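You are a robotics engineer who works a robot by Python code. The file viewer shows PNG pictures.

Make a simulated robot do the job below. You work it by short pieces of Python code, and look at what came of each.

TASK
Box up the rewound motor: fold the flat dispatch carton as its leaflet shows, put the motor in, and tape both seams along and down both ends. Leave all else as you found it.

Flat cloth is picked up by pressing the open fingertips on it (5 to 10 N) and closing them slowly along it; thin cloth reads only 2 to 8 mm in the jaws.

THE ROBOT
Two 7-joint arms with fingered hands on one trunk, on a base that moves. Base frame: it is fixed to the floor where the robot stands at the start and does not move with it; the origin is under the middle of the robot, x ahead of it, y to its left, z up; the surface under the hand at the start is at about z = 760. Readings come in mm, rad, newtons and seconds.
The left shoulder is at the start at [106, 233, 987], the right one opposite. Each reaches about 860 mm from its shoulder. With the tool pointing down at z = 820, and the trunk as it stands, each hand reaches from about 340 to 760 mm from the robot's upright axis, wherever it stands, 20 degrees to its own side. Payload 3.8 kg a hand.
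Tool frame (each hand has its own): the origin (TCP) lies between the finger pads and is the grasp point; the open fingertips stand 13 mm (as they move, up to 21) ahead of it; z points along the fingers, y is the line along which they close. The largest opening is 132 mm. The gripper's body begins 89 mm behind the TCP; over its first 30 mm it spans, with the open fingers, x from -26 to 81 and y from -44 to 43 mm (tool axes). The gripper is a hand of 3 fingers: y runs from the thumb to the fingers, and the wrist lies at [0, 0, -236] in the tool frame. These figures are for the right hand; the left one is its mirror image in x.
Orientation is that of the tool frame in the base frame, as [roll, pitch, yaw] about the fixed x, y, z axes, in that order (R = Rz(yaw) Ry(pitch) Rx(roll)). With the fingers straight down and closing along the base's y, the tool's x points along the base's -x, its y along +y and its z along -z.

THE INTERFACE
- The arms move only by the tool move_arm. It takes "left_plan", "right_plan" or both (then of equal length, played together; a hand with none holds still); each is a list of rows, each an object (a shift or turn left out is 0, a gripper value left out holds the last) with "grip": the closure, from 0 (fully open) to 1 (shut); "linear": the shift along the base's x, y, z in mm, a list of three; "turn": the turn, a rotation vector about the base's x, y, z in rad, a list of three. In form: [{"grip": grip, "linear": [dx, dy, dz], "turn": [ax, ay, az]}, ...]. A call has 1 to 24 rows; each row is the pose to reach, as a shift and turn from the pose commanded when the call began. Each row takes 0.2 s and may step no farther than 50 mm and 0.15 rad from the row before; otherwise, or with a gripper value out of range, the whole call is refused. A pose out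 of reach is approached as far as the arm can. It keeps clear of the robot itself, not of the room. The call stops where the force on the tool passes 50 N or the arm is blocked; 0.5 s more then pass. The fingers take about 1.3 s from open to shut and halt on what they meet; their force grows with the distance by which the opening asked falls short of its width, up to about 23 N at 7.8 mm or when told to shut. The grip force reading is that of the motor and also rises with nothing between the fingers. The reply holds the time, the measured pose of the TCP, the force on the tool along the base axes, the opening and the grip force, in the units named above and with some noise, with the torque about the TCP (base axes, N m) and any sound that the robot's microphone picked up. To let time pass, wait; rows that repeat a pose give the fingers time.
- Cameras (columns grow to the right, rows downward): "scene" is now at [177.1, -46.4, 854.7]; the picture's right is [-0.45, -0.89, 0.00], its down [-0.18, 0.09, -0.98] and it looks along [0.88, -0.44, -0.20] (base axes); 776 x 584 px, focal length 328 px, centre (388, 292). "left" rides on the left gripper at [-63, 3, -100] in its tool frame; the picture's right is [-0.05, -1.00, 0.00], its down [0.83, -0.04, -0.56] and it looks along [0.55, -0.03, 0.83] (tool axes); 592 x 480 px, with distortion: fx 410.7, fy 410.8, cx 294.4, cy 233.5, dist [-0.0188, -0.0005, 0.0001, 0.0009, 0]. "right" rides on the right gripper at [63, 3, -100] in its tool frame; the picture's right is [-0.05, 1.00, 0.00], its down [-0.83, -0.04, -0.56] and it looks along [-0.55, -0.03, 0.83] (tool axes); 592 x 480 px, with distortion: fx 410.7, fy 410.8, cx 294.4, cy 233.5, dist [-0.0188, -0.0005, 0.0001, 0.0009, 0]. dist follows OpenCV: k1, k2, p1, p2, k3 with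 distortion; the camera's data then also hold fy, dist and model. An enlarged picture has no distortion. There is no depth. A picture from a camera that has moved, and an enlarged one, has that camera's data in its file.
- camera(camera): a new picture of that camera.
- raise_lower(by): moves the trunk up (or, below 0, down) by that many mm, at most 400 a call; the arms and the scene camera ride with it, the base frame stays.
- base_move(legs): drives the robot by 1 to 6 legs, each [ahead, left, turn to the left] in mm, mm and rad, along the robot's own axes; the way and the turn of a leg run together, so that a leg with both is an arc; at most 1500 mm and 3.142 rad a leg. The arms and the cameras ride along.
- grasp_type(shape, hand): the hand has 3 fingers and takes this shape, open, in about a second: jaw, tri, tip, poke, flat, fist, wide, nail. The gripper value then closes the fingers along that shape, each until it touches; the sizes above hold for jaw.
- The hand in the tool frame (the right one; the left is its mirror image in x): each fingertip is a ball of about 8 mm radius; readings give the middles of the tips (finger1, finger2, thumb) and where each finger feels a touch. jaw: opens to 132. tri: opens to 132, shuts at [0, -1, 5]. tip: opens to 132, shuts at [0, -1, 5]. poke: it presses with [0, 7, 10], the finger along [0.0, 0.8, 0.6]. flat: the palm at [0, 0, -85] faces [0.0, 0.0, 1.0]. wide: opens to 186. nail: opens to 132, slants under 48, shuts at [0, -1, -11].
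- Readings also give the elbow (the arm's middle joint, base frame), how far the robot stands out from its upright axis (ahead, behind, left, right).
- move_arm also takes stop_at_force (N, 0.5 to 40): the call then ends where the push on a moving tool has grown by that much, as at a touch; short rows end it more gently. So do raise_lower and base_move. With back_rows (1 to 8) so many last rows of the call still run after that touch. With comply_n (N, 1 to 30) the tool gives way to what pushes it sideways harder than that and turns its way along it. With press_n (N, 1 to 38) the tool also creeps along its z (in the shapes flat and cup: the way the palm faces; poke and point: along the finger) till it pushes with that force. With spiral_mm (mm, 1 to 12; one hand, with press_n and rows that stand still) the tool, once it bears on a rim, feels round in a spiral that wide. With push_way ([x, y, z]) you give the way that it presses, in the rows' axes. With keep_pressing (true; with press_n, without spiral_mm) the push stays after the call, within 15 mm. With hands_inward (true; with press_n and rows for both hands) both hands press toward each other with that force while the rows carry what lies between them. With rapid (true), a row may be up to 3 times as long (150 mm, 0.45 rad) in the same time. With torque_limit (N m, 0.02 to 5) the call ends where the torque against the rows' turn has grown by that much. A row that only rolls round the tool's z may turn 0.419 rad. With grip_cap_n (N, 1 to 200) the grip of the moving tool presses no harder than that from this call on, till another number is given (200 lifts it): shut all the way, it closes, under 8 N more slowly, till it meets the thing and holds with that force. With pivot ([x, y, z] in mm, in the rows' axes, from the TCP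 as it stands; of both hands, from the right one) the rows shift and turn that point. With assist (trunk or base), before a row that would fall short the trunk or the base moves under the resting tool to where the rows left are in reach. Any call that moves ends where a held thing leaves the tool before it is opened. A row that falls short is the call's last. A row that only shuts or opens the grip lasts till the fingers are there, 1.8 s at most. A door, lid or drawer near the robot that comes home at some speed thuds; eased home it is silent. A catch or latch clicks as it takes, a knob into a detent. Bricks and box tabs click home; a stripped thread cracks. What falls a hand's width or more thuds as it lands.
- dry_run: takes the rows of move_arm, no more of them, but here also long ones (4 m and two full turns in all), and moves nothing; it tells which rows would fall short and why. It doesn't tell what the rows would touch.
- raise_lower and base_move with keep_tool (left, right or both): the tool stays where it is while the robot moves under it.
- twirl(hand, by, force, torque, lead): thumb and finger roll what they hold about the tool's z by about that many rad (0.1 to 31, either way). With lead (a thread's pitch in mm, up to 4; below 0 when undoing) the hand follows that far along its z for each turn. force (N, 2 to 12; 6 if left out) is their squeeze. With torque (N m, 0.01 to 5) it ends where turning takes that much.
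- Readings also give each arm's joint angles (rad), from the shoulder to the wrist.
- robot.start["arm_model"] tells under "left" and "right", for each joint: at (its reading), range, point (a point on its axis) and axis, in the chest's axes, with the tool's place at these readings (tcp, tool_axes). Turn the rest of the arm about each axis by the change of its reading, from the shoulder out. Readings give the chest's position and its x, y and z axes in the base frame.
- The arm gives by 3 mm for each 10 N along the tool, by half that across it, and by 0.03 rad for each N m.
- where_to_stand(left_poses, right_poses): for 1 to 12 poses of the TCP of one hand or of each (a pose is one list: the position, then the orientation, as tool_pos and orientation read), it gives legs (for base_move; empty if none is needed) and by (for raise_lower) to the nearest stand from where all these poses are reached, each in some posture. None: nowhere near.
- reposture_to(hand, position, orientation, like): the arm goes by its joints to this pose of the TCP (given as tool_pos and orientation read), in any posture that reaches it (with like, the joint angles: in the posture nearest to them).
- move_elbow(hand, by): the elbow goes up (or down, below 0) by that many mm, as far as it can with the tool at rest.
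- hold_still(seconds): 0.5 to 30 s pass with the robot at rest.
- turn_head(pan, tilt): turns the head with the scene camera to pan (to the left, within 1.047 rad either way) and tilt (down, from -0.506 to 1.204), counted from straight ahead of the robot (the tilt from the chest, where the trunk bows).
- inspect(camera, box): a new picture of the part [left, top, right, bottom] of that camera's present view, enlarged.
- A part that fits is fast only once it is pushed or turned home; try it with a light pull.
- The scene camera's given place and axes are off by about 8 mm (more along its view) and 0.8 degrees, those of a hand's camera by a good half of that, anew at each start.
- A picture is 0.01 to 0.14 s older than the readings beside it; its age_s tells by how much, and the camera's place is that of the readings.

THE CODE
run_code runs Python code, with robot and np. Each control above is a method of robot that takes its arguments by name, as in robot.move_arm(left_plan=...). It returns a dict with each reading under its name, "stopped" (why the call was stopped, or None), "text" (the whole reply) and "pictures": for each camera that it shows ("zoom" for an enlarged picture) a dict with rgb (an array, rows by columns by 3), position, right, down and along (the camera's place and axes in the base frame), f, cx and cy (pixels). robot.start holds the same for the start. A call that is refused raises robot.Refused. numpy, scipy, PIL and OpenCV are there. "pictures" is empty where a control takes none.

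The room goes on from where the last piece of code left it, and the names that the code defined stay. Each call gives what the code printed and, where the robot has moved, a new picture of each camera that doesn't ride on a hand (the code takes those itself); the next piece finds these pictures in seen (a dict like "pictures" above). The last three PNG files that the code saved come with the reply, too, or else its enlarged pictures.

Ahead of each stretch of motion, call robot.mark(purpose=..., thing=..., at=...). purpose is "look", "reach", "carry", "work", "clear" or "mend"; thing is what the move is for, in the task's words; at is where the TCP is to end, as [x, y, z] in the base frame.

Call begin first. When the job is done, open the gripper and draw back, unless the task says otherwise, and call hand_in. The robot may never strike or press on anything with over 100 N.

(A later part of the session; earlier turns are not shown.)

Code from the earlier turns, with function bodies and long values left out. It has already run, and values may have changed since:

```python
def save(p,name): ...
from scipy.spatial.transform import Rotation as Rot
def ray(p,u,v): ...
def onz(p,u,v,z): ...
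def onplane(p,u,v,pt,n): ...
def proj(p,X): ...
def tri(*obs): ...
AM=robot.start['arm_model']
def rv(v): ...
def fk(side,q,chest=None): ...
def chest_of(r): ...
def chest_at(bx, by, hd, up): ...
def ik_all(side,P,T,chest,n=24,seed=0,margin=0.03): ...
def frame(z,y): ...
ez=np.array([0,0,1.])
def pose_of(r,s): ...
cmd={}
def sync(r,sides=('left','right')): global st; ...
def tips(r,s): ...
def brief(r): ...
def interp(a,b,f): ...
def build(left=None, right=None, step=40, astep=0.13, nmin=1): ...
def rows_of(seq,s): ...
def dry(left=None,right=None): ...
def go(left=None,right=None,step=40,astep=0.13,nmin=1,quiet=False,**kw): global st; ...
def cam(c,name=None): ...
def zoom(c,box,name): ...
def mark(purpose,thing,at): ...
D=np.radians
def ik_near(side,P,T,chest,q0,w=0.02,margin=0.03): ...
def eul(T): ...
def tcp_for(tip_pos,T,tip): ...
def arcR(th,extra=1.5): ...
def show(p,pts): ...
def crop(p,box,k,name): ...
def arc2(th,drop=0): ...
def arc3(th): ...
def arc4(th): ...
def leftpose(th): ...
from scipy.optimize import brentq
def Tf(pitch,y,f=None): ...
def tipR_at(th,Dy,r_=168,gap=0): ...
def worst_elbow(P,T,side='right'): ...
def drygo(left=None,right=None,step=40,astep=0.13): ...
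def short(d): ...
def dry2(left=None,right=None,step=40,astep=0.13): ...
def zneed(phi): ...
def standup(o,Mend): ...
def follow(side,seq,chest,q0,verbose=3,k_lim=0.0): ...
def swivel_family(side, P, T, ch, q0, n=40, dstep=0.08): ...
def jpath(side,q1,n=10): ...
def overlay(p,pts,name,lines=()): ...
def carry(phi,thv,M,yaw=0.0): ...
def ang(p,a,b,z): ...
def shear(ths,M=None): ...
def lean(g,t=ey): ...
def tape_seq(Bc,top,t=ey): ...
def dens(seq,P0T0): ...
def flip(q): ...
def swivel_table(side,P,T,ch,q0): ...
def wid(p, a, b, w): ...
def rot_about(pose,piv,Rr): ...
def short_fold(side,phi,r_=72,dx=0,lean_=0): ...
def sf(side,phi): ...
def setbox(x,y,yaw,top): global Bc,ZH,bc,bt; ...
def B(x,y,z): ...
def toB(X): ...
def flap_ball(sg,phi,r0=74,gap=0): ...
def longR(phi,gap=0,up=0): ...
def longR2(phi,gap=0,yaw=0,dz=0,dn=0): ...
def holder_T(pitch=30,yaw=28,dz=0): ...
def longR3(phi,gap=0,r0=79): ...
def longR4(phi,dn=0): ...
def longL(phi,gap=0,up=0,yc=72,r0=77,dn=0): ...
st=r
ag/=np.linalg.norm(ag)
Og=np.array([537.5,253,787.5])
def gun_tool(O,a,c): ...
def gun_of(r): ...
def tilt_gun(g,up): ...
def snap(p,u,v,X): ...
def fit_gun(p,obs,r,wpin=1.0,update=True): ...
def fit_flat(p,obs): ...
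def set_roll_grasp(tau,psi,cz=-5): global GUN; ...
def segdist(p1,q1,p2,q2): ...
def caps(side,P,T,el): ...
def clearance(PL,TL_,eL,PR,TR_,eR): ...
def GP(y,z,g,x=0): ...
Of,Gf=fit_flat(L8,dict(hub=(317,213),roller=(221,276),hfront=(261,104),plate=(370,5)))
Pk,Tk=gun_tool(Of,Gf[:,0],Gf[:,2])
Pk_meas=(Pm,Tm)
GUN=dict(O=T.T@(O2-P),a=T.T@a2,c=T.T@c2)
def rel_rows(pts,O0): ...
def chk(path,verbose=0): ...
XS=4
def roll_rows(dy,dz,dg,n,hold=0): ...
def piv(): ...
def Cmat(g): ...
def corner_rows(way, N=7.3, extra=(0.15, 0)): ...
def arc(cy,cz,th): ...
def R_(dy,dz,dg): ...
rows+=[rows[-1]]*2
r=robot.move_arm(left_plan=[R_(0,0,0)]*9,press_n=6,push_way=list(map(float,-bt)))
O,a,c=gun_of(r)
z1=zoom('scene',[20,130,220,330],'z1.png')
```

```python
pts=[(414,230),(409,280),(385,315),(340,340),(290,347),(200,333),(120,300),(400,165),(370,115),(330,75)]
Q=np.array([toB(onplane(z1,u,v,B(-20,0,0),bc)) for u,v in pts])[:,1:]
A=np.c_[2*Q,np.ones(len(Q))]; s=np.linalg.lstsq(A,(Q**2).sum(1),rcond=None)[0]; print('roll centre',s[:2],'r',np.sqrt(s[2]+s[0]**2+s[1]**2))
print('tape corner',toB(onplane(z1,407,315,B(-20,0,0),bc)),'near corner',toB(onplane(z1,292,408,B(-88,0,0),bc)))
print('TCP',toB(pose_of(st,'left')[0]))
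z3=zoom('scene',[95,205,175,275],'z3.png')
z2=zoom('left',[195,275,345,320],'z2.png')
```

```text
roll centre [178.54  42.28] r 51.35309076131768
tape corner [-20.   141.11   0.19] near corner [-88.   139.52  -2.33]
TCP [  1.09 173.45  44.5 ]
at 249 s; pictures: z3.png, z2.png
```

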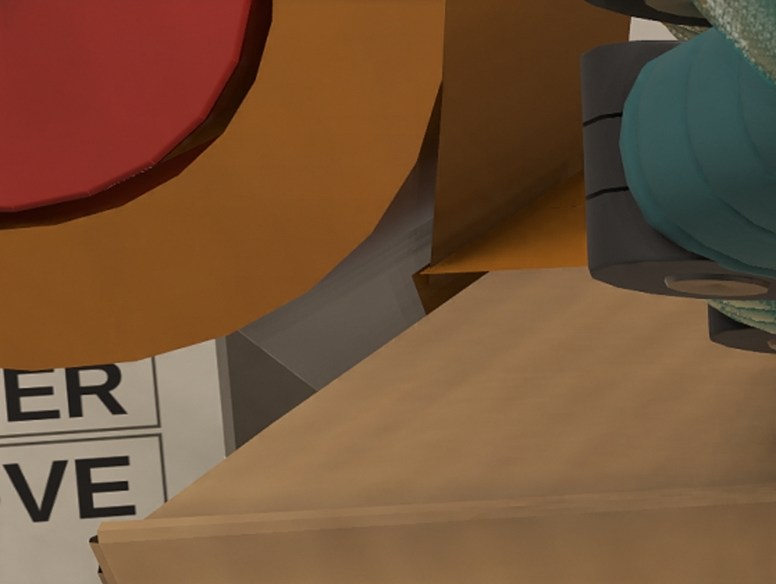

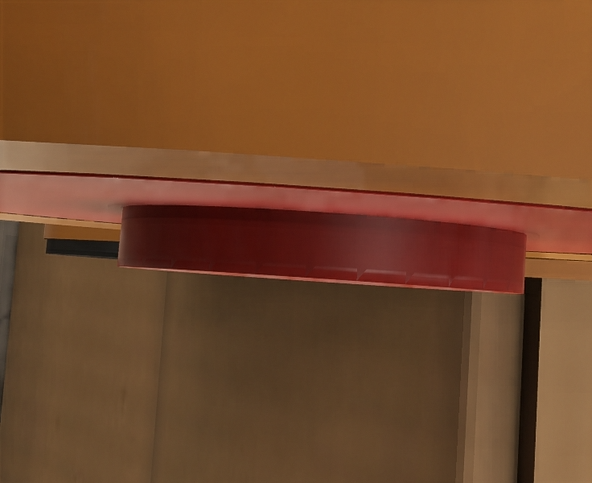

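```python
O,a,c=gun_of(st); b=np.cross(c,a); b=b if b@bt<0 else -b
BL=O+12*a+27*b; print(toB(BL))
pv=[float(v) for v in BL-pose_of(st,'left')[0]]
rows=[R_(0,0,0)]*3+[R_(0,-0.6*i,-0.7*i) for i in range(1,6)]; rows+=[rows[-1]]*3
r=robot.move_arm(left_plan=rows,pivot=pv,press_n=10,push_way=list(map(float,-bt))); sync(r,('left',)); brief(r)
O,a,c=gun_of(r); print(toB(O),np.degrees(np.arctan2(a@bt,a[2])))
z1=zoom('scene',[20,130,220,330],'z1.png'); z2=zoom('left',[120,240,330,440],'z2.png')
```

```text
[  4.01 140.06 -50.65]
t 251.4 stopped: None
  left [567.1, -97.1, 998.0] [-2.62, 0.691, -2.862] F [0.1, 9.5, 1.0] M [0.26, -0.06, 0.14] w 98.4 gf 23.1 
      q [1.45, 1.225, -1.346, 1.977, -2.234, 0.761, -0.075] el [240.8, 220.2, 1212.4]
  right [493.8, -251.8, 968.8] [2.982, 1.051, 2.992] F [0.1, -4.6, 13.5] M [-0.5, -0.07, -0.04] w 98.6 gf 0.0 
      q [0.778, 0.195, -0.782, 2.046, -0.279, -1.682, -0.571] el [216.3, -504.4, 927.1]
  * left_mean force [0.24, 9.67, 0.82]
  * left_touch [[-10.4, 55.5, 5.4], [11.5, 53.0, 3.0], [-1.4, -52.1, -3.6]]
  * right_mean force [0.01, -4.0, 14.34]
  * right_still pressing with 14
  * right_touch [[16.1, 60.5, 14.4], None, [4.9, -65.0, 12.9]]
  * left joints allow a turn about the tool's z of [4.014, -4.189]
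  * stops so far 1
[  4.58 154.27 -77.74] 36.91118439130677
at 251 s; pictures: scene, z1.png, z2.png
```

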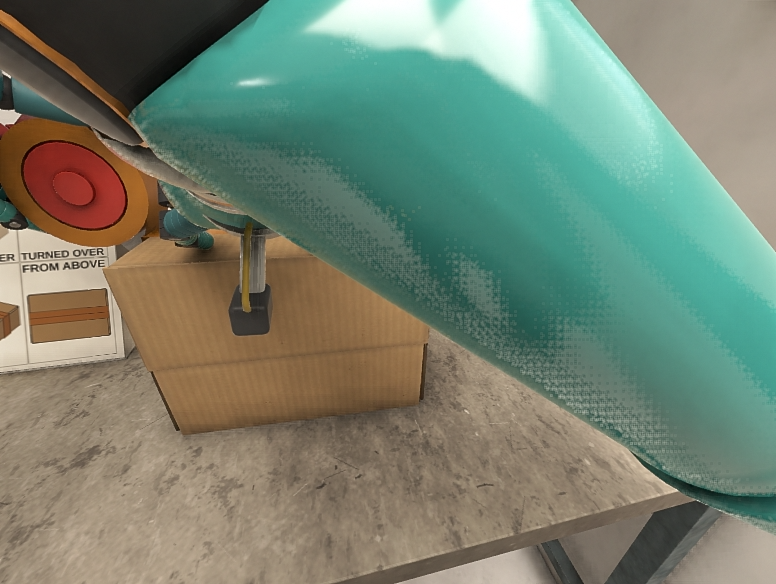

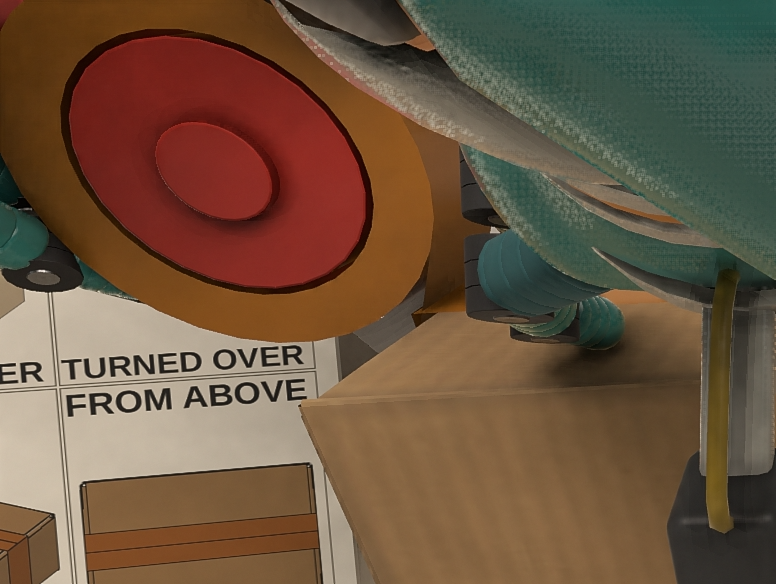

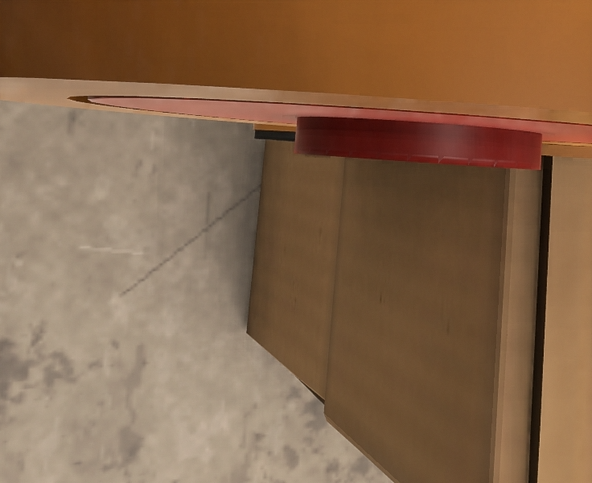

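```python
mark('mend','tape the first seam: bring the blade on to the tape',GP(151,-62,37,XS)[0])
rows=[R_(4,1,0),R_(7,4,0),R_(7,10,0),R_(6,16,0),R_(5,17,0),R_(5,17,0),R_(5,17,0)]
r=robot.move_arm(left_plan=rows); sync(r,('left',)); print(r['left_mean force'],r['left_torque'],r.get('heard'),toB(gun_of(r)[0]))
r=robot.move_arm(left_plan=[R_(0,0,0)]*12,press_n=3.5,push_way=list(map(float,-bt))); sync(r,('left',)); brief(r)
O,a,c=gun_of(r); print(toB(O),np.degrees(np.arctan2(a@bt,a[2])))
z1=zoom('scene',[20,130,220,330],'z1.png'); z2=zoom('left',[120,240,330,440],'z2.png')
```

```text
[0.21, 1.29, -4.23] [0.11, 0.0, 0.05] snap [  1.45 153.6  -63.73]
t 256.2 stopped: None
  left [564.4, -98.1, 1012.9] [-2.617, 0.691, -2.868] F [0.5, 3.2, -3.6] M [0.23, -0.06, 0.06] w 98.3 gf 22.7 
      q [1.473, 1.243, -1.335, 1.986, -2.183, 0.771, -0.103] el [240.5, 222.2, 1218.9]
  right [493.9, -252.5, 969.3] [2.982, 1.052, 2.998] F [0.0, -4.7, 14.0] M [-0.58, -0.09, 0.07] w 98.6 gf 0.1 
      q [0.778, 0.199, -0.782, 2.047, -0.274, -1.679, -0.572] el [215.9, -502.7, 928.0]
  * left_mean force [0.17, 3.02, -2.99]
  * left_touch [[-11.5, 53.7, 5.2], [11.3, 52.2, 3.8], [-0.1, -53.0, -3.7]]
  * right_mean force [-0.35, -4.3, 14.21]
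  * right_still pressing with 14
  * right_touch [[15.6, 61.5, 14.3], None, [5.1, -64.7, 13.2]]
  * left joints allow a turn about the tool's z of [4.014, -4.189]
  * stops so far 1
[  1.97 152.75 -62.81] 37.03846505406238
at 256 s; pictures: scene, z1.png, z2.png
```

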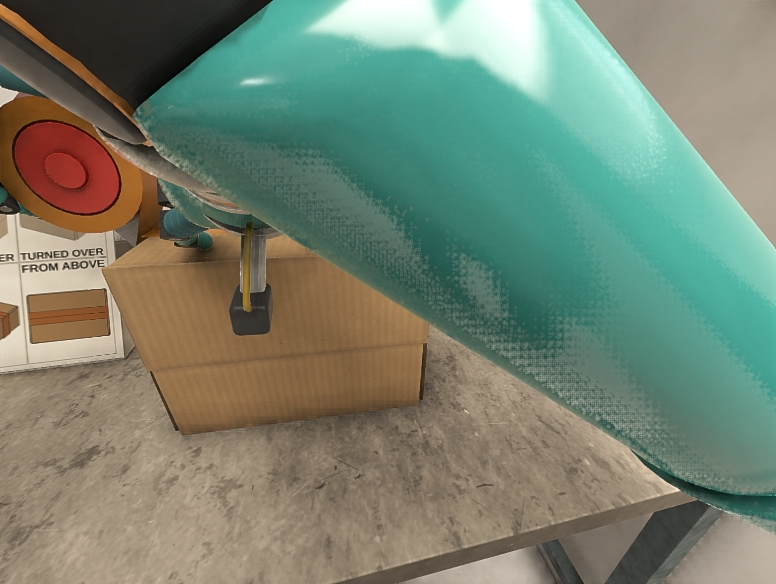

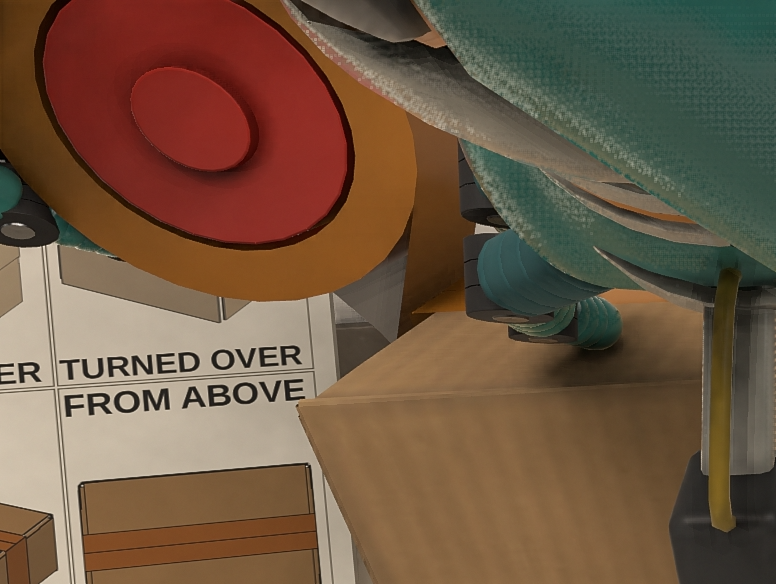

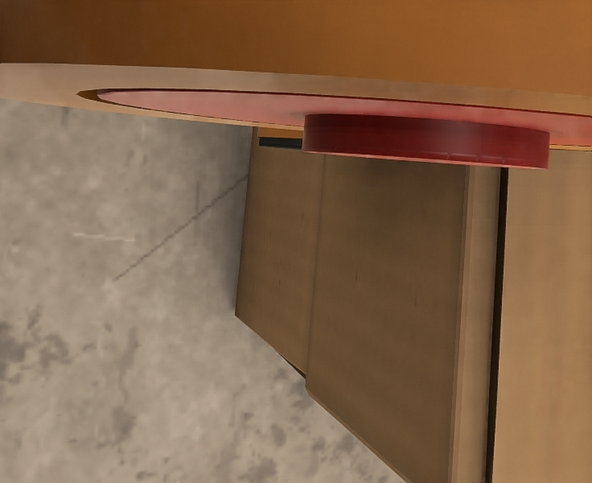

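```python
mark('clear','tape gun, away from the first seam',GP(195,-15,40,26)[0])
r=go(left=[GP(168,-55,38,10),GP(195,-15,40,26)],step=20)
z2=zoom('left',[120,240,400,467],'z2.png'); z1=zoom('scene',[0,130,220,330],'z1.png')
```

```text
t 257.5 stopped: None
  left [593.5, -54.2, 1057.8] [-2.553, 0.657, -2.839] F [0.6, 0.2, -4.8] M [-0.04, 0.05, -0.01] w 98.2 gf 22.7 
      q [1.531, 1.332, -1.316, 1.836, -1.81, 0.675, -0.442] el [223.3, 235.4, 1239.5]
  right [493.8, -252.7, 969.3] [2.982, 1.052, 2.998] F [-0.1, -3.7, 14.4] M [-0.71, -0.11, -0.15] w 98.9 gf 0.0 
      q [0.778, 0.199, -0.782, 2.047, -0.274, -1.679, -0.572] el [215.9, -502.7, 928.0]
  * left_touch [[-11.3, 52.2, 5.9], [11.4, 52.0, 4.4], [-1.2, -52.9, -3.6]]
  * right_still pressing with 14
  * right_touch [[16.1, 62.1, 13.8], None, [5.5, -64.8, 13.0]]
  * left joints allow a turn about the tool's z of [2.618, -3.491]
  * stops so far 1
at 258 s; pictures: scene, z2.png, z1.png
```

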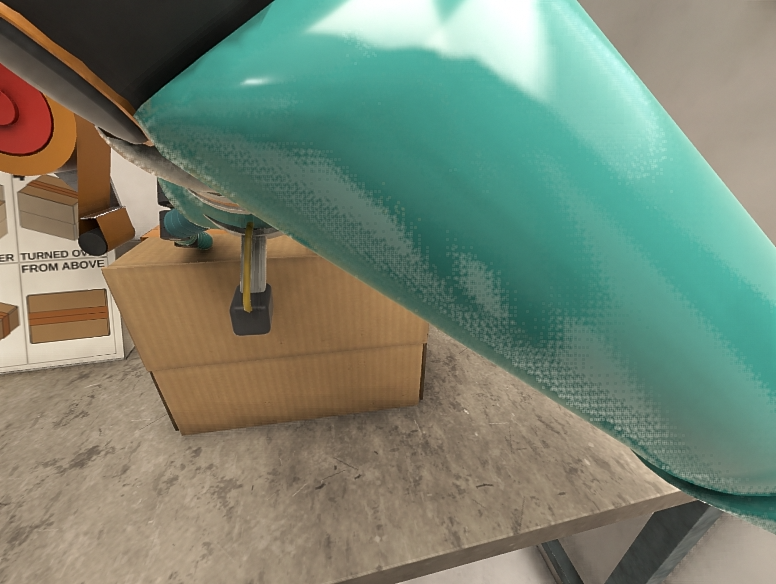

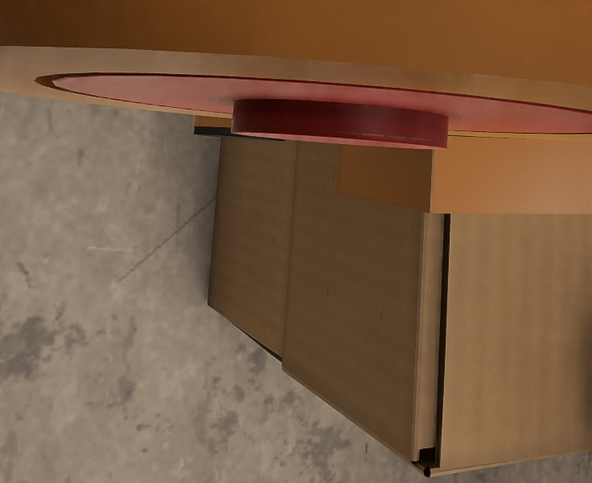

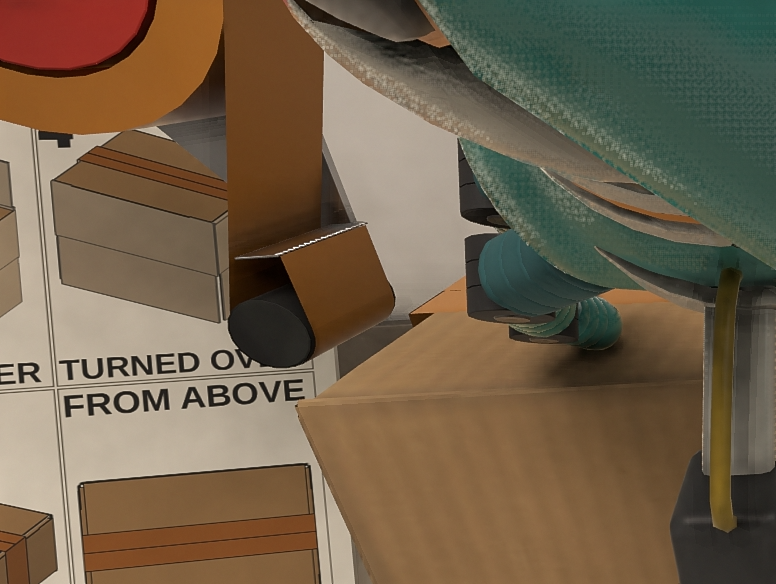

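```python
for uv in [(338,193),(430,212),(291,200),(417,300)]: print(uv,toB(onplane(z2,*uv,B(0,137.5,0),bt)).round(1))
X,e=tri((z1,230,320),(z2,194,131)); print('roller front',toB(X),e)
Cn=toB(onplane(z1,267,330,B(toB(X)[0],0,0),bc)); O,a,c=gun_of(st); print('near centre',Cn,'model',toB(O-25*c))
print('blade tip near',toB(onplane(z1,279,256,B(toB(X)[0],0,0),bc)),'model',toB(O-25*c+12*a+27*np.cross(c,a)),toB(O-25*c+12*a-27*np.cross(c,a)))
print('far',toB(onplane(z1,367,223,B(toB(X)[0]+50,0,0),bc)))
print(Pk,Tk,Pk_meas,Of,Gf,Og,ag)
```

```text
(338, 193) [-19.7 137.5 -52.9]
(430, 212) [-20.  137.5   4. ]
(291, 200) [-25.4 137.5 -91.7]
(417, 300) [-43.9 137.5  -1.4]
roller front [ -1.28 203.32  -3.73] [1.1, 1.1]
near centre [ -1.28 195.05  -8.29] model [  0.32 191.97 -16.73]
blade tip near [ -1.28 181.88  16.55] model [  0.43 179.19   9.91] [  0.47 220.31 -25.1 ]
far [ 48.72 180.03  14.97]
[476.07 142.05 793.07] [[ 0.14  0.98  0.17]
 [ 0.63 -0.22  0.75]
 [ 0.77 -0.   -0.64]] (array([475.3, 141.2, 792.6]), array([[ 0.13,  0.98,  0.16],
       [ 0.63, -0.21,  0.75],
       [ 0.77,  0.  , -0.64]])) [534.37 253.87 787.5 ] [[ 0.04 -1.    0.  ]
 [-1.   -0.04  0.  ]
 [ 0.    0.   -1.  ]] [537.5 253.  787.5] [ 0.02 -1.    0.  ]
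at 258 s; pictures: none, as the robot has not moved
```

```python
P,T=pose_of(st,'left'); GUN['O']=T.T@(B(23.7,194.5,-10.5)-P)
print(np.array(AM['left']['range']).round(2).tolist()); print(np.array(AM['right']['range']).round(2).tolist())
print(st['chest position'],st['trunk travel left (down, up)'])
```

```text
[[-1.15, 2.97], [-0.4, 2.57], [-2.57, 2.57], [0.03, 2.51], [-2.86, 2.86], [-2.01, 2.01], [-3.0, 3.0]]
[[-1.15, 2.97], [-0.4, 2.57], [-2.57, 2.57], [0.03, 2.51], [-2.86, 2.86], [-2.01, 2.01], [-3.0, 3.0]]
[-23.5, -251.8, 1179.9] [-475.0, 6.0]
at 258 s; pictures: none, as the robot has not moved
```

```python
GHF=42.
def wall_pose(C,R,side,beta,sig,half=132.7,gap=0):
    inw=(-bt if side=='left' else bt); dn=R@(-ez); xb=R@bc
    T=frame(inw*np.cos(D(beta))+dn*np.sin(D(beta)),sig*xb)
    f1,f2,th=np.array([12,GHF,5.]),np.array([-12,GHF,5.]),np.array([0,-GHF-1,4.])
    def err(a):
        T2=rv(dn*a)@T; return max((T2@f1)@inw,(T2@f2)@inw)-(T2@th)@inw
    T=rv(dn*brentq(err,-0.5,0.5))@T
    # keep the thumb ball rolling on the wall
    thw=C-inw*(half+8+gap)-sig*xb*(GHF+1)+dn*(-8*D(beta))
    return thw-T@th,T
def flip_path(side,s,sig,b0,b1,C0,C1,n=36,lift=55,t0=0.,t1=1.):
    out=[]
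    for i in range(n+1):
        u=i/n; th=np.pi*u
        C=C0+(C1-C0)*u+ez*(lift+ (C0[2]-C1[2])*0.5)*np.sin(th)**0.6 if 0<i<n else (C0 if i==0 else C1)
        v=np.clip((u-t0)/(t1-t0),0,1)
        out.append(wall_pose(C,rv(s*bt*th),side,b0+(b1-b0)*v,sig))
    return out
C0=B(3,4,-80); C1=C0.copy(); C1[2]=760+80
rg=np.array(AM['left']['range'])
import itertools,time
res=[]
for up in (200,110):
  ch=chest_at(-11,-248,0,up)
  for side in ('left','right'):
    for s,sig in itertools.product((1,-1),(1,-1)):
        t0,t1=(0.4,1.0) if s==-1 else (0,0.6)
        pth=flip_path(side,s,sig,30,-30,C0,C1,n=24,t0=t0,t1=t1)
        sols=ik_all(side,*pth[0],ch,n=10)
        best={}
        for q,e in sols:
            fo=follow(side,pth,ch,q,0); er=max(f[2] for f in fo); Q=np.array([f[0] for f in fo]); m=np.minimum(Q-rg[:,0],rg[:,1]-Q).min()
            key=int(np.sign(q[5])); E=np.array([f[1] for f in fo])
            if er<0.01 and (key not in best or m>best[key][0]): best[key]=(m,Q[0],Q[-1],E[:,1].min(),E[:,1].max(),E[:,2].min(),E[:,2].max())
        for k,b in best.items(): print(up,side,'s',s,'sig',sig,'br',k,'m %.2f'%b[0],b[1],b[2],np.round(b[3:]))
```

```text
200 right s 1 sig 1 br 1 m 0.18 [ 0.73  0.58 -0.13  1.24 -1.54  1.41 -2.82] [ 0.88  0.64 -0.41  0.93 -1.29  1.42  0.03] [-680. -604.  915. 1001.]
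200 right s 1 sig 1 br -1 m 0.02 [ 0.81  0.14  0.55  1.24  0.94 -1.87  0.18] [ 0.98  0.11  0.82  0.94  0.62 -1.97  2.98] [-536. -406.  922.  973.]
200 right s 1 sig -1 br 1 m 0.39 [ 1.08  0.9  -1.03  1.04 -0.7   1.16 -0.06] [ 1.44  0.97 -1.93  1.18  0.22  0.83  2.61] [-751. -637. 1022. 1171.]
200 right s -1 sig 1 br 1 m 0.29 [ 1.47  1.04 -1.87  1.26  0.13  0.81  2.71] [ 1.03  0.82 -0.97  0.94 -0.76  1.2  -0.11] [-754. -617. 1010. 1183.]
200 right s -1 sig -1 br 1 m 0.08 [ 0.86  0.37  0.21  1.02 -1.86  1.76  0.12] [ 0.71  0.4   0.1   1.16 -1.78  1.55 -2.93] [-588. -549.  883.  974.]
200 right s -1 sig -1 br -1 m 0.06 [ 1.23  0.95 -1.36  1.04  2.73 -1.09  2.94] [ 0.77  0.73 -0.47  1.16  1.91 -1.18  0.19] [-748. -628.  962. 1120.]
110 left s 1 sig 1 br 1 m 0.19 [ 1.16  0.9  -0.52  1.26 -1.09  1.33 -2.81] [ 1.5   0.97 -1.27  1.01 -0.5   1.28 -0.12] [ 145.  255.  932. 1057.]
110 left s 1 sig 1 br -1 m 0.03 [ 1.12  0.82 -0.36  1.26  1.91 -1.42  0.38] [ 1.55  0.98 -1.39  1.01  2.73 -1.26  2.97] [ 131.  244.  902. 1053.]
110 left s 1 sig -1 br 1 m 0.30 [ 1.66  1.03 -1.51  1.06 -0.31  1.25 -0.16] [ 1.97  1.01 -2.26  1.23  0.38  1.01  2.6 ] [ 135.  249. 1036. 1164.]
110 left s 1 sig -1 br -1 m 0.09 [ 1.19  0.51  0.07  1.05  1.5  -1.86 -2.9 ] [ 1.06  0.4   0.23  1.22  1.32 -1.82  0.32] [ 36.  85. 806. 947.]
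110 left s -1 sig 1 br 1 m 0.05 [ 1.76  1.14 -1.73  1.28 -0.13  0.99  2.95] [ 1.22  0.76 -0.47  1.   -1.17  1.55  0.12] [ 107.  254.  898. 1113.]
110 left s -1 sig 1 br -1 m 0.03 [ 1.12  0.82 -0.36  1.26  1.91 -1.42  0.38] [ 1.17  0.58 -0.09  0.99  1.63 -1.75 -2.98] [ 87. 193. 841. 950.]
110 left s -1 sig -1 br 1 m 0.20 [ 1.2   0.65 -0.17  1.05 -1.41  1.72  0.24] [ 1.04  0.55  0.01  1.22 -1.6   1.66 -2.8 ] [ 87. 149. 838. 938.]
110 left s -1 sig -1 br -1 m 0.02 [ 2.    0.94 -2.27  1.06 -2.83 -1.25  2.63] [ 1.94  1.03 -2.18  1.23 -2.84 -1.   -0.5 ] [ 123.  251. 1046. 1187.]
110 right s 1 sig 1 br 1 m 0.47 [ 0.88  0.76 -0.07  1.55 -1.45  1.42 -2.53] [ 1.03  0.95 -0.48  1.35 -1.08  1.3   0.29] [-741. -646.  848.  953.]
110 right s 1 sig -1 br 1 m 0.35 [ 1.43  1.23 -1.22  1.4  -0.5   1.03  0.05] [ 1.98  1.22 -2.21  1.53  0.37  0.75  2.59] [-778. -693. 1023. 1168.]
110 right s -1 sig 1 br 1 m 0.08 [ 1.82  1.33 -1.85  1.58 -0.02  0.73  2.93] [ 1.02  0.94 -0.47  1.35 -1.09  1.3   0.29] [-781. -680.  908. 1140.]
110 right s -1 sig 1 br -1 m 0.05 [ 0.98  0.27  0.48  1.56  1.16 -1.96  0.53] [ 0.99  0.35  0.37  1.34  1.26 -1.93 -2.8 ] [-568. -410.  818.  873.]
110 right s -1 sig -1 br 1 m 0.38 [ 1.2   1.14 -0.81  1.39 -0.79  1.15  0.22] [ 0.86  0.83 -0.21  1.51 -1.35  1.29 -2.62] [-773. -665.  871. 1028.]
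110 right s -1 sig -1 br -1 m 0.02 [ 2.07  1.14 -2.3   1.4  -2.81 -0.99  2.61] [ 1.94  1.23 -2.15  1.53 -2.84 -0.74 -0.51] [-778. -671. 1042. 1201.]
at 258 s; pictures: none, as the robot has not moved
```

```python
def wall_pose(C,R,side,beta,sig,gam=0,half=132.7,gap=0):
    inw=(-bt if side=='left' else bt); g=D(gam)
    dn=R@(-ez*np.cos(g)+bc*np.sin(g)); xb=R@(bc*np.cos(g)+ez*np.sin(g))
    T=frame(inw*np.cos(D(beta))+dn*np.sin(D(beta)),sig*xb)
    f1,f2,th=np.array([12,GHF,5.]),np.array([-12,GHF,5.]),np.array([0,-GHF-1,4.])
    def err(a):
        T2=rv(dn*a)@T; return max((T2@f1)@inw,(T2@f2)@inw)-(T2@th)@inw
    T=rv(dn*brentq(err,-0.5,0.5))@T
    thw=C-inw*(half+8+gap)-sig*xb*(GHF+1)+dn*(8*D(beta))
    return thw-T@th,T
def flip_path(side,s,sig,gam,b0,b1,C0,C1,n=24,lift=60,gap=0):
    out=[]
    t0,t1=((gam-30)/180,(gam+100)/180) if s==1 else ((80-gam)/180,(210-gam)/180)
    t0=max(t0,0); t1=min(t1,1)
    for i in range(n+1):
        u=i/n; th=np.pi*u
        C=C0+(C1-C0)*u+ez*(lift+(C0[2]-C1[2])*0.5)*abs(np.sin(th))**0.6
        v=np.clip((u-t0)/(t1-t0),0,1)
        out.append(wall_pose(C,rv(s*bt*th),side,b0+(b1-b0)*v,sig,gam,gap=gap))
    return out
C0=B(3,4,-66); C1=C0.copy(); C1[2]=760+66
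def scan(up,by,gam,b,sides=('left','right'),bx=-11):
  ch=chest_at(bx,by,0,up)
  for side in sides:
    for s,sig in itertools.product((1,-1),(1,-1)):
        pth=flip_path(side,s,sig,gam,b,-b,C0,C1)
        sols=ik_all(side,*pth[0],ch,n=14)
        best={}
        for q,e in sols:
            fo=follow(side,pth,ch,q,0); er=max(f[2] for f in fo); Q=np.array([f[0] for f in fo]); m=np.minimum(Q-rg[:,0],rg[:,1]-Q).min()
            key=int(np.sign(q[5])); E=np.array([f[1] for f in fo])
            if er<0.01 and (key not in best or m>best[key][0]): best[key]=(m,Q[0],Q[-1],E[:,1].min(),E[:,1].max(),E[:,2].min(),E[:,2].max())
        for k,bb in best.items():
            if bb[0]>0.1: print(up,gam,side,'s',s,'sig',sig,'br',k,'m %.2f'%bb[0],bb[1],bb[2],np.round(bb[3:]))
t=time.time(); scan(160,-248,40,35); print(time.time()-t)
```

```text
160 40 left s 1 sig 1 br -1 m 0.27 [ 0.78  0.85 -0.44  1.5   1.88 -0.87 -0.22] [ 1.15  1.02 -1.19  1.31  2.57 -0.7   2.37] [ 125.  234.  953. 1053.]
160 40 left s 1 sig -1 br 1 m 0.44 [ 1.37  1.14 -1.41  1.43 -0.36  0.64 -0.79] [ 1.52  1.05 -1.94  1.39  0.64  0.6   1.56] [ 121.  231. 1051. 1138.]
160 40 left s -1 sig 1 br 1 m 0.28 [ 1.07  1.12 -1.03  1.52 -0.63  0.56  2.58] [ 0.82  0.73 -0.42  1.29 -1.34  1.06 -0.44] [  93.  240.  929. 1054.]
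160 40 right s 1 sig 1 br -1 m 0.41 [ 0.57  0.84 -0.26  1.75  1.59 -0.8   0.06] [ 1.01  1.16 -1.12  1.58  2.45 -0.44  2.55] [-758. -665.  918. 1060.]
160 40 right s 1 sig -1 br 1 m 0.72 [ 1.02  1.23 -0.99  1.69 -0.89  0.5  -0.31] [ 1.24  1.22 -1.57  1.65  0.6   0.3   1.49] [-759. -703. 1004. 1094.]
160 40 right s -1 sig -1 br -1 m 0.11 [ 0.96  1.21 -0.89  1.69  2.16 -0.55  2.89] [ 0.5   0.64 -0.16  1.63  1.52 -0.9  -0.14] [-761. -643.  885. 1060.]
13.957946300506592
at 258 s; pictures: none, as the robot has not moved
```

```python
def scan2(side,up,by,gam,b,s,sig,bx=-11,show=True):
    ch=chest_at(bx,by,0,up); pth=flip_path(side,s,sig,gam,b,-b,C0,C1,n=18)
    sols=ik_all(side,*pth[0],ch,n=8); seenb=set(); out=[]
    for q,e in sols:
        k=(int(np.sign(q[5])),int(np.sign(q[6])) if abs(q[6])>1.5 else 0)
        if k in seenb: continue
        seenb.add(k)
        for q1,e1 in swivel_family(side,*pth[0],ch,q,n=30)[::4]:
            fo=follow(side,pth,ch,q1,0); er=max(f[2] for f in fo); Q=np.array([f[0] for f in fo]); m=np.minimum(Q-rg[:,0],rg[:,1]-Q).min(); E=np.array([f[1] for f in fo])
            if er<0.01 and m>0.1: out.append((E[:,1].min(),m,Q[0],Q[-1],E[:,2].min(),E[:,2].max(),np.abs(Q[:,5]).min()))
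    out.sort(key=lambda x:-x[0])
    if out and show: b_=out[0]; print(side,up,by,gam,b,'s',s,'sig',sig,'ymin %.0f m %.2f'%b_[:2],b_[2],b_[3],np.round(b_[4:],2))
    return out
t=time.time()
for up in (200,150):
  for gam,b in ((40,35),(25,35)):
    for s,sig in itertools.product((1,-1),(1,-1)): scan2('right',up,-248,gam,b,s,sig)
print(time.time()-t)
```

```text
right 200 -248 40 35 s 1 sig 1 ymin -562 m 0.21 [ 0.5   0.2   0.28  1.61  1.14 -1.37 -0.22] [ 0.62  0.05  0.51  1.4   0.9  -1.6   2.58] [876.61 955.63   1.37]
right 200 -248 40 35 s 1 sig -1 ymin -554 m 0.12 [ 0.61  0.2   0.33  1.54 -2.08  1.56 -0.32] [ 0.66 -0.15  0.8   1.47 -2.38  1.64  2.51] [889.23 971.8    1.51]
right 200 -248 40 35 s -1 sig -1 ymin -540 m 0.14 [ 0.76 -0.08  0.72  1.54  0.71 -1.83  2.61] [ 0.52  0.04  0.46  1.46  1.02 -1.44 -0.47] [881.25 955.32   1.44]
right 200 -248 25 35 s 1 sig -1 ymin -708 m 0.18 [ 1.66  1.06 -2.14  1.42  0.43  0.62 -1.09] [ 1.63  0.91 -2.38  1.41  1.13  0.68  1.53] [1136.69 1223.66    0.62]
right 150 -248 40 35 s 1 sig 1 ymin -743 m 0.13 [ 1.53  1.35 -1.76  1.81 -2.39 -0.28 -1.67] [ 1.88  1.06 -2.43  1.61 -2.01 -0.62  1.19] [1149.81 1222.48    0.28]
right 150 -248 40 35 s 1 sig -1 ymin -707 m 0.12 [ 1.89  1.26 -2.19  1.72  0.71  0.44 -1.59] [ 1.84  1.06 -2.44  1.68  1.45  0.7   0.97] [1150.2  1242.9     0.44]
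right 150 -248 40 35 s -1 sig -1 ymin -771 m 0.27 [ 1.16  1.3  -1.15  1.72  2.42 -0.44  2.73] [ 0.53  0.73 -0.23  1.67  1.58 -0.82 -0.09] [ 891.86 1095.54    0.17]
right 150 -248 25 35 s 1 sig 1 ymin -661 m 0.15 [ 0.65  0.6   0.01  1.7  -1.74  1.28 -2.86] [ 0.71  0.63 -0.11  1.48 -1.64  1.3   0.01] [848.7  913.92   0.9 ]
right 150 -248 25 35 s 1 sig -1 ymin -714 m 0.14 [ 1.95  1.19 -2.25  1.59  0.43  0.59 -1.05] [ 1.88  1.06 -2.43  1.61  1.13  0.62  1.51] [1144.08 1218.95    0.57]
right 150 -248 25 35 s -1 sig 1 ymin -728 m 0.13 [ 2.03  1.16 -2.44  1.71  1.    0.55  1.67] [ 1.75  1.13 -2.14  1.5   0.44  0.58 -1.15] [1130.47 1234.66    0.49]
23.173112392425537
at 258 s; pictures: none, as the robot has not moved
```

```python
ch=chest_of(st)
o=scan2('left',200,-248,40,35,1,-1)
# gun back
Pd,Td=gun_tool(Og+np.array([0,0,0.]),ag/np.linalg.norm(ag),-ez); print(Pd,Pk,np.degrees(Rot.from_matrix(Td@Tk.T).magnitude()))
Pc,Tc=cmd['left']
gp=[(np.array([530,30,1040.]),interp((Pc,Tc),(Pd,Td),0.3)[1],None),(np.array([490,105,960.]),interp((Pc,Tc),(Pd,Td),0.7)[1],None),(Pd+ez*70,Td,None),(Pd+ez*12,Td,None)]
seq=dens(gp,cmd['left']); fo=follow('left',seq,ch,st['left_joint angles'],verbose=3)
b_t=np.cross(GUN['c'],GUN['a']); 
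RCt=None
for sg in (1,-1):
    print(sg,(GUN['O']+106*GUN['a']+sg*62*b_t).round())
for P,T,*_ in seq[::2]:
    sg=1 if np.linalg.norm(GUN['O']+106*GUN['a']+62*b_t)<30 else -1
    print('roller',(P+T@GUN['O']).round(),'handle end',(P+T@(GUN['O']+298*GUN['a']+sg*38*b_t)).round())
print(short(dry2(left=gp)))
lf=flip_path('left',1,-1,40,35,-35,C0,C1,n=18)
f2=follow('left',dens([(Pd-Td[:,2]*70+ez*40,Td,None),(lf[0][0]+bt*25,lf[0][1],None)]+[w+(None,) for w in lf],(Pd,Td)),ch,fo[-1][0],verbose=4)
```

```text
[478.81 152.1  788.13] [476.07 142.05 793.07] 3.5128946050632477
    left 0 [ 1.56  1.37 -1.33  1.83 -1.68  0.73 -0.65] [ 212.  240. 1249.] 
    left 3 [ 1.6   1.4  -1.35  1.77 -1.45  0.96 -1.14] [ 203.  243. 1260.] 
    left 6 [ 1.64  1.39 -1.39  1.71 -1.42  1.19 -1.46] [ 208.  238. 1265.] 
    left 9 [ 1.66  1.32 -1.46  1.68 -1.51  1.35 -1.7 ] [ 226.  225. 1262.] 
    left 12 [ 1.67  1.26 -1.55  1.7  -1.64  1.47 -1.89] [ 241.  213. 1257.] 
    left 15 [ 1.64  1.17 -1.68  1.72 -1.83  1.53 -2.04] [ 260.  197. 1239.] 
    left 18 [ 1.58  1.06 -1.83  1.71 -2.05  1.55 -2.15] [ 280.  177. 1211.] 
    left 21 [ 1.46  0.92 -1.9   1.58 -2.18  1.49 -2.14] [ 294.  155. 1161.] 
1 [-5.  1. -4.]
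-1 [ 16. 121.  18.]
roller [577. -45. 940.] handle end [ 612.   92. 1205.]
roller [548.   3. 935.] handle end [ 621.   86. 1214.]
roller [523.  52. 934.] handle end [ 625.   72. 1215.]
roller [507.  96. 930.] handle end [ 627.   51. 1201.]
roller [501. 134. 922.] handle end [ 628.   24. 1171.]
roller [499. 168. 917.] handle end [ 620.   -2. 1133.]
roller [500. 198. 914.] handle end [ 603.  -24. 1088.]
roller [507. 221. 904.] handle end [ 581.  -41. 1031.]
roller [518. 238. 886.] handle end [555. -50. 962.]
roller [531. 249. 868.] handle end [524. -50. 892.]
roller [538. 253. 828.] handle end [506. -46. 828.]
every row is in reach
    left 0 [ 1.5   0.93 -1.89  1.64 -2.15  1.54 -2.12] [ 296.  152. 1171.] 
    left 4 [ 1.59  0.88 -1.76  1.56 -1.87  1.7  -2.08] [ 309.  131. 1196.] 
    left 8 [ 1.56  0.74 -1.63  1.08 -1.57  1.77 -2.06] [ 325.   92. 1175.] 
    left 12 [ 1.53  0.52 -1.57  0.42 -1.33  1.88 -2.09] [ 337.   27. 1145.] 
    left 13 [ 1.53  0.4  -1.62  0.14 -1.23  1.92 -2.15] [ 338.   -7. 1134.] ERR
    left 14 [ 1.53  0.52 -1.56  0.34 -1.16  1.88 -1.96] [ 337.   29. 1145.] ERR
    left 15 [ 1.52  0.45 -1.56  0.14 -1.1   1.92 -1.97] [ 338.    7. 1135.] ERR
    left 16 [ 1.5   0.57 -1.47  0.34 -1.05  1.86 -1.78] [ 334.   45. 1142.] ERR
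    left 17 [ 1.49  0.49 -1.47  0.14 -0.99  1.9  -1.79] [ 336.   22. 1132.] ERR
    left 18 [ 1.45  0.6  -1.42  0.34 -0.92  1.81 -1.61] [ 329.   59. 1134.] ERR
    left 19 [ 1.45  0.52 -1.42  0.14 -0.85  1.85 -1.61] [ 332.   35. 1124.] ERR
    left 20 [ 1.41  0.63 -1.4   0.34 -0.77  1.73 -1.46] [ 324.   71. 1124.] ERR
    left 22 [ 1.39  0.5  -1.3   0.03 -0.73  1.76 -1.42] [ 328.   34. 1107.] ERR
    left 23 [ 1.37  0.5  -1.21  0.03 -0.74  1.72 -1.35] [ 327.   35. 1103.] ERR
    left 24 [ 1.36  0.49 -1.08  0.03 -0.79  1.67 -1.28] [ 326.   36. 1101.] ERR
    left 25 [ 1.34  0.48 -0.91  0.03 -0.89  1.62 -1.22] [ 326.   37. 1099.] ERR
    left 26 [ 1.32  0.47 -0.69  0.03 -1.04  1.57 -1.17] [ 325.   38. 1099.] ERR
    left 27 [ 1.31  0.46 -0.46  0.03 -1.2   1.5  -1.12] [ 325.   40. 1098.] ERR
    left 28 [ 1.32  0.42 -0.31  0.03 -1.35  1.48 -1.11] [ 327.   30. 1101.] ERR
    left 29 [ 1.36  0.43 -0.24  0.03 -1.48  1.52 -0.99] [ 331.   30. 1115.] ERR
    left 30 [ 1.4   0.44 -0.19  0.03 -1.57  1.56 -0.88] [ 334.   30. 1128.] ERR
    left 31 [ 1.4   0.44 -0.16  0.03 -1.61  1.61 -0.79] [ 334.   32. 1130.] ERR
    left 32 [ 1.4   0.44 -0.13  0.03 -1.62  1.66 -0.71] [ 334.   34. 1131.] ERR
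    left 33 [ 1.39  0.45 -0.11  0.03 -1.62  1.7  -0.62] [ 333.   36. 1130.] ERR
    left 34 [ 1.39  0.45 -0.09  0.03 -1.61  1.74 -0.54] [ 333.   37. 1128.] ERR
    left 35 [ 1.38  0.45 -0.08  0.03 -1.59  1.77 -0.46] [ 332.   39. 1125.] ERR
    left 36 [ 1.36  0.45 -0.06  0.03 -1.57  1.8  -0.37] [ 331.   41. 1121.] 
    left 38 [ 1.2   0.45 -0.    0.34 -1.47  1.84 -0.03] [ 311.   60. 1071.] ERR
    left 39 [ 1.27  0.45 -0.04  0.14 -1.43  1.86 -0.06] [ 321.   51. 1094.] ERR
    left 40 [ 1.16  0.45 -0.03  0.34 -1.35  1.84  0.14] [ 307.   62. 1062.] ERR
    left 41 [ 1.24  0.45 -0.07  0.14 -1.3   1.86  0.11] [ 318.   52. 1084.] ERR
    left 42 [ 1.13  0.45 -0.06  0.34 -1.22  1.82  0.3 ] [ 301.   64. 1052.] ERR
    left 43 [ 1.21  0.44 -0.1   0.14 -1.17  1.85  0.28] [ 313.   53. 1072.] ERR
    left 44 [ 1.1   0.45 -0.09  0.34 -1.11  1.78  0.46] [ 296.   65. 1041.] ERR
    left 45 [ 1.17  0.43 -0.11  0.14 -1.07  1.82  0.44] [ 308.   53. 1061.] ERR
    left 48 [ 1.17  0.41 -0.09  0.03 -1.01  1.78  0.62] [ 309.   47. 1058.] ERR
    left 49 [ 1.16  0.41 -0.06  0.03 -1.    1.75  0.7 ] [ 307.   47. 1055.] ERR
    left 50 [ 1.15  0.4  -0.04  0.03 -1.    1.72  0.77] [ 305.   47. 1051.] ERR
    left 51 [ 1.14  0.4  -0.03  0.03 -1.    1.69  0.84] [ 304.   47. 1049.] ERR
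    left 52 [ 1.13  0.39 -0.01  0.03 -1.    1.65  0.91] [ 303.   47. 1046.] ERR
    left 53 [ 1.13  0.39 -0.    0.03 -1.    1.61  0.98] [ 302.   47. 1045.] ERR
    left 54 [ 1.13  0.39  0.    0.03 -1.01  1.57  1.05] [ 302.   47. 1044.] ERR
    left 55 [ 1.13  0.39 -0.    0.03 -1.02  1.53  1.12] [ 302.   46. 1044.] ERR
    left 56 [ 1.13  0.39 -0.    0.03 -1.04  1.48  1.19] [ 303.   46. 1045.] ERR
    left 57 [ 1.14  0.39 -0.01  0.03 -1.07  1.46  1.29] [ 304.   46. 1048.] ERR
    left 58 [ 1.15  0.39 -0.02  0.03 -1.12  1.45  1.38] [ 306.   46. 1052.] ERR
    left 59 [ 1.16  0.4  -0.03  0.03 -1.16  1.43  1.48] [ 307.   46. 1054.] ERR
    left 60 [ 1.17  0.4  -0.04  0.03 -1.21  1.42  1.58] [ 308.   45. 1057.] ERR
    left 61 [ 1.18  0.4  -0.05  0.03 -1.26  1.4   1.67] [ 309.   44. 1059.] ERR
    left 62 [ 1.18  0.4  -0.06  0.03 -1.31  1.39  1.77] [ 310.   43. 1060.] ERR
    left 63 [ 1.17  0.39 -0.06  0.03 -1.35  1.37  1.85] [ 309.   41. 1057.] ERR
    left 64 [ 1.17  0.38 -0.07  0.03 -1.39  1.36  1.94] [ 308.   40. 1054.] ERR
at 258 s; pictures: scene
```

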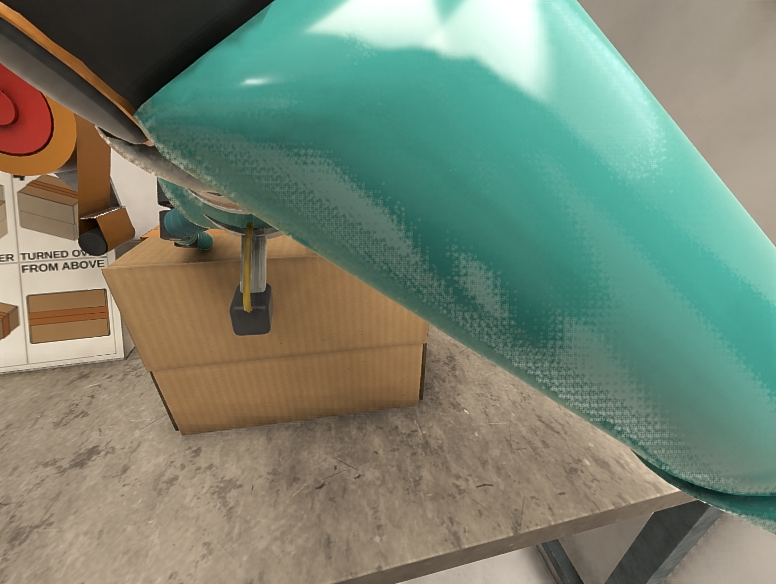

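```python
print(C0,C1,bc,bt)
for P,T in lf[::3]: print(P.round(),(P-236*T[:,2]).round(),T[:,0].round(2))
c_,Ax=ch; print(c_, fk('left',st['left_joint angles'],ch)[2][:3].round() if hasattr(fk('left',st['left_joint angles'],ch)[2],'round') else [x.round() for x in fk('left',st['left_joint angles'],ch)[2]])
for q,e in ik_all('left',*lf[0],ch,n=10): print(q,e.round())
```

```text
[ 554.34 -260.28  887.  ] [ 554.34 -260.28  826.  ] [ 1.   -0.09  0.  ] [ 0.09  1.   -0.  ]
[ 569. -113.  885.] [ 513.   85. 1000.] [-0.61 -0.52  0.59]
[ 568. -114.  935.] [ 584.  100. 1033.] [-0.22 -0.39  0.89]
[ 567. -115.  949.] [606. 116. 978.] [ 0.32 -0.17  0.93]
[ 568. -115.  947.] [567. 120. 920.] [0.77 0.07 0.63]
[ 569. -114.  929.] [495. 108. 898.] [0.94 0.33 0.13]
[ 569. -113.  895.] [454.  90. 924.] [ 0.8   0.5  -0.33]
[ 569. -113.  824.] [485.  87. 916.] [ 0.53  0.53 -0.66]
[ -23.5 -251.8 1179.9] [[  -3.  -78. 1177.]
 [  20.  -15. 1193.]
 [  72.   65. 1208.]]
[ 0.85  0.79 -0.6   1.23 -1.17  1.   -0.48] [ 227.  172. 1021.]
[ 1.    0.93 -0.97  1.24 -0.8   0.82 -0.63] [ 241.  191. 1071.]
[ 0.89  0.84 -0.71  1.24  2.08 -0.94  2.63] [ 231.  179. 1036.]
[ 1.1  -0.14  1.18  1.25  0.27 -1.96  2.22] [266. -83. 991.]
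[ 1.56  0.96 -2.05  1.25  0.43  0.72 -1.37] [ 293.  158. 1190.]
[ 0.99 -0.08  0.96  1.24 -2.66  1.91 -0.8 ] [253. -61. 970.]
[ 0.98  0.92 -0.93  1.24 -0.85  0.84 -0.61] [ 240.  189. 1065.]
[ 0.76  0.59 -0.24  1.23 -1.51  1.23 -0.42] [218. 132. 976.]
at 258 s; pictures: none, as the robot has not moved
```

```python
def flip_path(side,s,sig,gam,b0,b1,C0,C1,n=24,lift=60,gap=0,t1=105/180,pull=35,half=132.7):
    out=[]
    for i in range(n+1):
        u=i/n; 
        th=np.pi*u
        C=C0+(C1-C0)*u+ez*(lift+(C0[2]-C1[2])*0.5)*abs(np.sin(th))**0.6-bc*pull*abs(np.sin(th))
        v=np.clip(u/t1,0,1)
        out.append(wall_pose(C,rv(s*bt*th),side,b0+(b1-b0)*v,sig,gam,gap=gap,half=half))
    return out
ch=chest_of(st)
lf=flip_path('left',1,-1,40,35,-35,C0,C1,n=18); rf=flip_path('right',1,1,40,35,-35,C0,C1,n=18)
print('left wrist',[tuple((P-236*T[:,2]).round().astype(int).tolist()) for P,T in lf[::3]])
pre=[(Pd-Td[:,2]*60+ez*50,Td,None),(np.array([500,20,930.]),interp((Pd,Td),lf[0],0.6)[1],None),(lf[0][0]+bt*25,lf[0][1],None)]
f2=follow('left',dens(pre+[w+(None,) for w in lf],(Pd,Td)),ch,fo[-1][0],verbose=5)
PR,TR=pose_of(st,'right')
rpre=[(PR+ez*30-bc*20,TR,None),(B(-60,-120,50),interp((PR,TR),rf[0],0.5)[1],None),(rf[0][0]-bt*40+ez*40,rf[0][1],None),(rf[0][0]-bt*20,rf[0][1],None)]
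f3=follow('right',dens(rpre+[w+(None,) for w in rf],(PR,TR)),ch,st['right_joint angles'],verbose=5)
print(short(dry2(right=rpre+[w+(None,) for w in rf])))
# box corner heights on the way
for i in range(0,19):
    u=i/18; th=np.pi*u; C=C0+(C1-C0)*u+ez*(60+(C0[2]-C1[2])*0.5)*abs(np.sin(th))**0.6; R=rv(bt*th)
    print(int(min((C+R@(bc*x+ez*z))[2] for x in(-92,92) for z in (66,-127))-760),end=' ')
```

```text
left wrist [(513, 85, 1000), (570, 114, 998), (556, 122, 929), (486, 108, 872), (427, 93, 889), (436, 92, 924), (485, 87, 916)]
    left 0 [ 1.5   0.93 -1.89  1.64 -2.16  1.54 -2.12] [ 295.  154. 1172.] 
    left 5 [ 1.6   0.9  -1.72  1.49 -1.78  1.72 -2.08] [ 307.  134. 1201.] 
    left 10 [ 1.58  0.78 -1.6   0.98 -1.41  1.83 -2.  ] [ 322.  102. 1187.] 
    left 15 [ 1.54  0.72 -1.53  0.57 -1.06  1.9  -1.8 ] [ 326.   88. 1170.] 
    left 20 [ 1.38  0.8  -1.27  0.6  -0.85  1.73 -1.34] [ 308.  124. 1140.] 
    left 25 [ 1.14  0.96 -1.13  1.03 -0.66  1.13 -0.9 ] [ 261.  184. 1104.] 
    left 30 [ 1.14  0.93 -1.13  1.11 -0.55  1.01 -0.61] [ 262.  180. 1099.] 
    left 35 [ 1.18  0.76 -1.13  0.69 -0.33  1.47 -0.38] [ 288.  130. 1081.] 
    left 40 [ 1.1   0.67 -1.08  0.56 -0.12  1.61 -0.04] [ 282.  113. 1048.] 
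    left 45 [ 0.9   0.75 -1.01  0.87  0.12  1.36  0.28] [ 238.  152. 1014.] 
    left 50 [ 0.72  0.88 -0.96  1.29  0.34  0.89  0.47] [ 187.  199. 1007.] 
    left 55 [ 0.81  1.01 -1.12  1.44  0.41  0.63  0.82] [ 194.  221. 1047.] 
    left 60 [ 1.06  1.05 -1.42  1.41  0.41  0.53  1.3 ] [ 230.  214. 1094.] 
    left 64 [ 1.24  0.93 -1.72  1.17  0.37  0.64  1.72] [ 271.  172. 1107.] 
    right 0 [ 0.81  0.17 -0.78  2.13 -0.28 -1.8  -0.61] [ 222. -493.  935.] 
    right 5 [ 0.65  0.14 -0.26  2.26  0.16 -1.81 -0.52] [ 186. -507.  908.] 
    right 10 [ 0.61  0.04  0.26  2.12  0.58 -1.83 -0.44] [ 172. -493.  900.] 
    right 15 [ 0.66 -0.01  0.63  1.74  0.84 -1.78 -0.36] [ 181. -483.  905.] 
    right 20 [ 0.69 -0.08  0.69  1.58  0.84 -1.75 -0.34] [ 184. -463.  909.] 
    right 25 [ 0.79  0.07  0.68  1.32  1.12 -1.92  0.05] [ 219. -503.  933.] 
    right 30 [ 0.79  0.07  0.75  1.17  1.33 -1.94  0.41] [ 218. -504.  932.] 
    right 35 [ 0.76 -0.15  1.02  1.35  1.27 -1.92  0.83] [ 193. -442.  918.] 
    right 40 [ 0.71 -0.37  1.11  1.65  1.14 -1.75  1.23] [ 156. -379.  915.] 
    right 45 [ 0.68 -0.38  1.02  1.76  0.91 -1.71  1.67] [ 152. -377.  913.] 
    right 50 [ 0.87 -0.37  1.17  1.7   0.55 -1.85  1.95] [ 193. -371.  942.] 
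    right 55 [ 1.07 -0.28  1.4   1.4   0.15 -1.88  2.07] [ 239. -387.  976.] 
every row is in reach
0 14 16 20 26 35 46 60 76 95 80 67 56 47 39 32 26 20 0
at 258 s; pictures: scene
```

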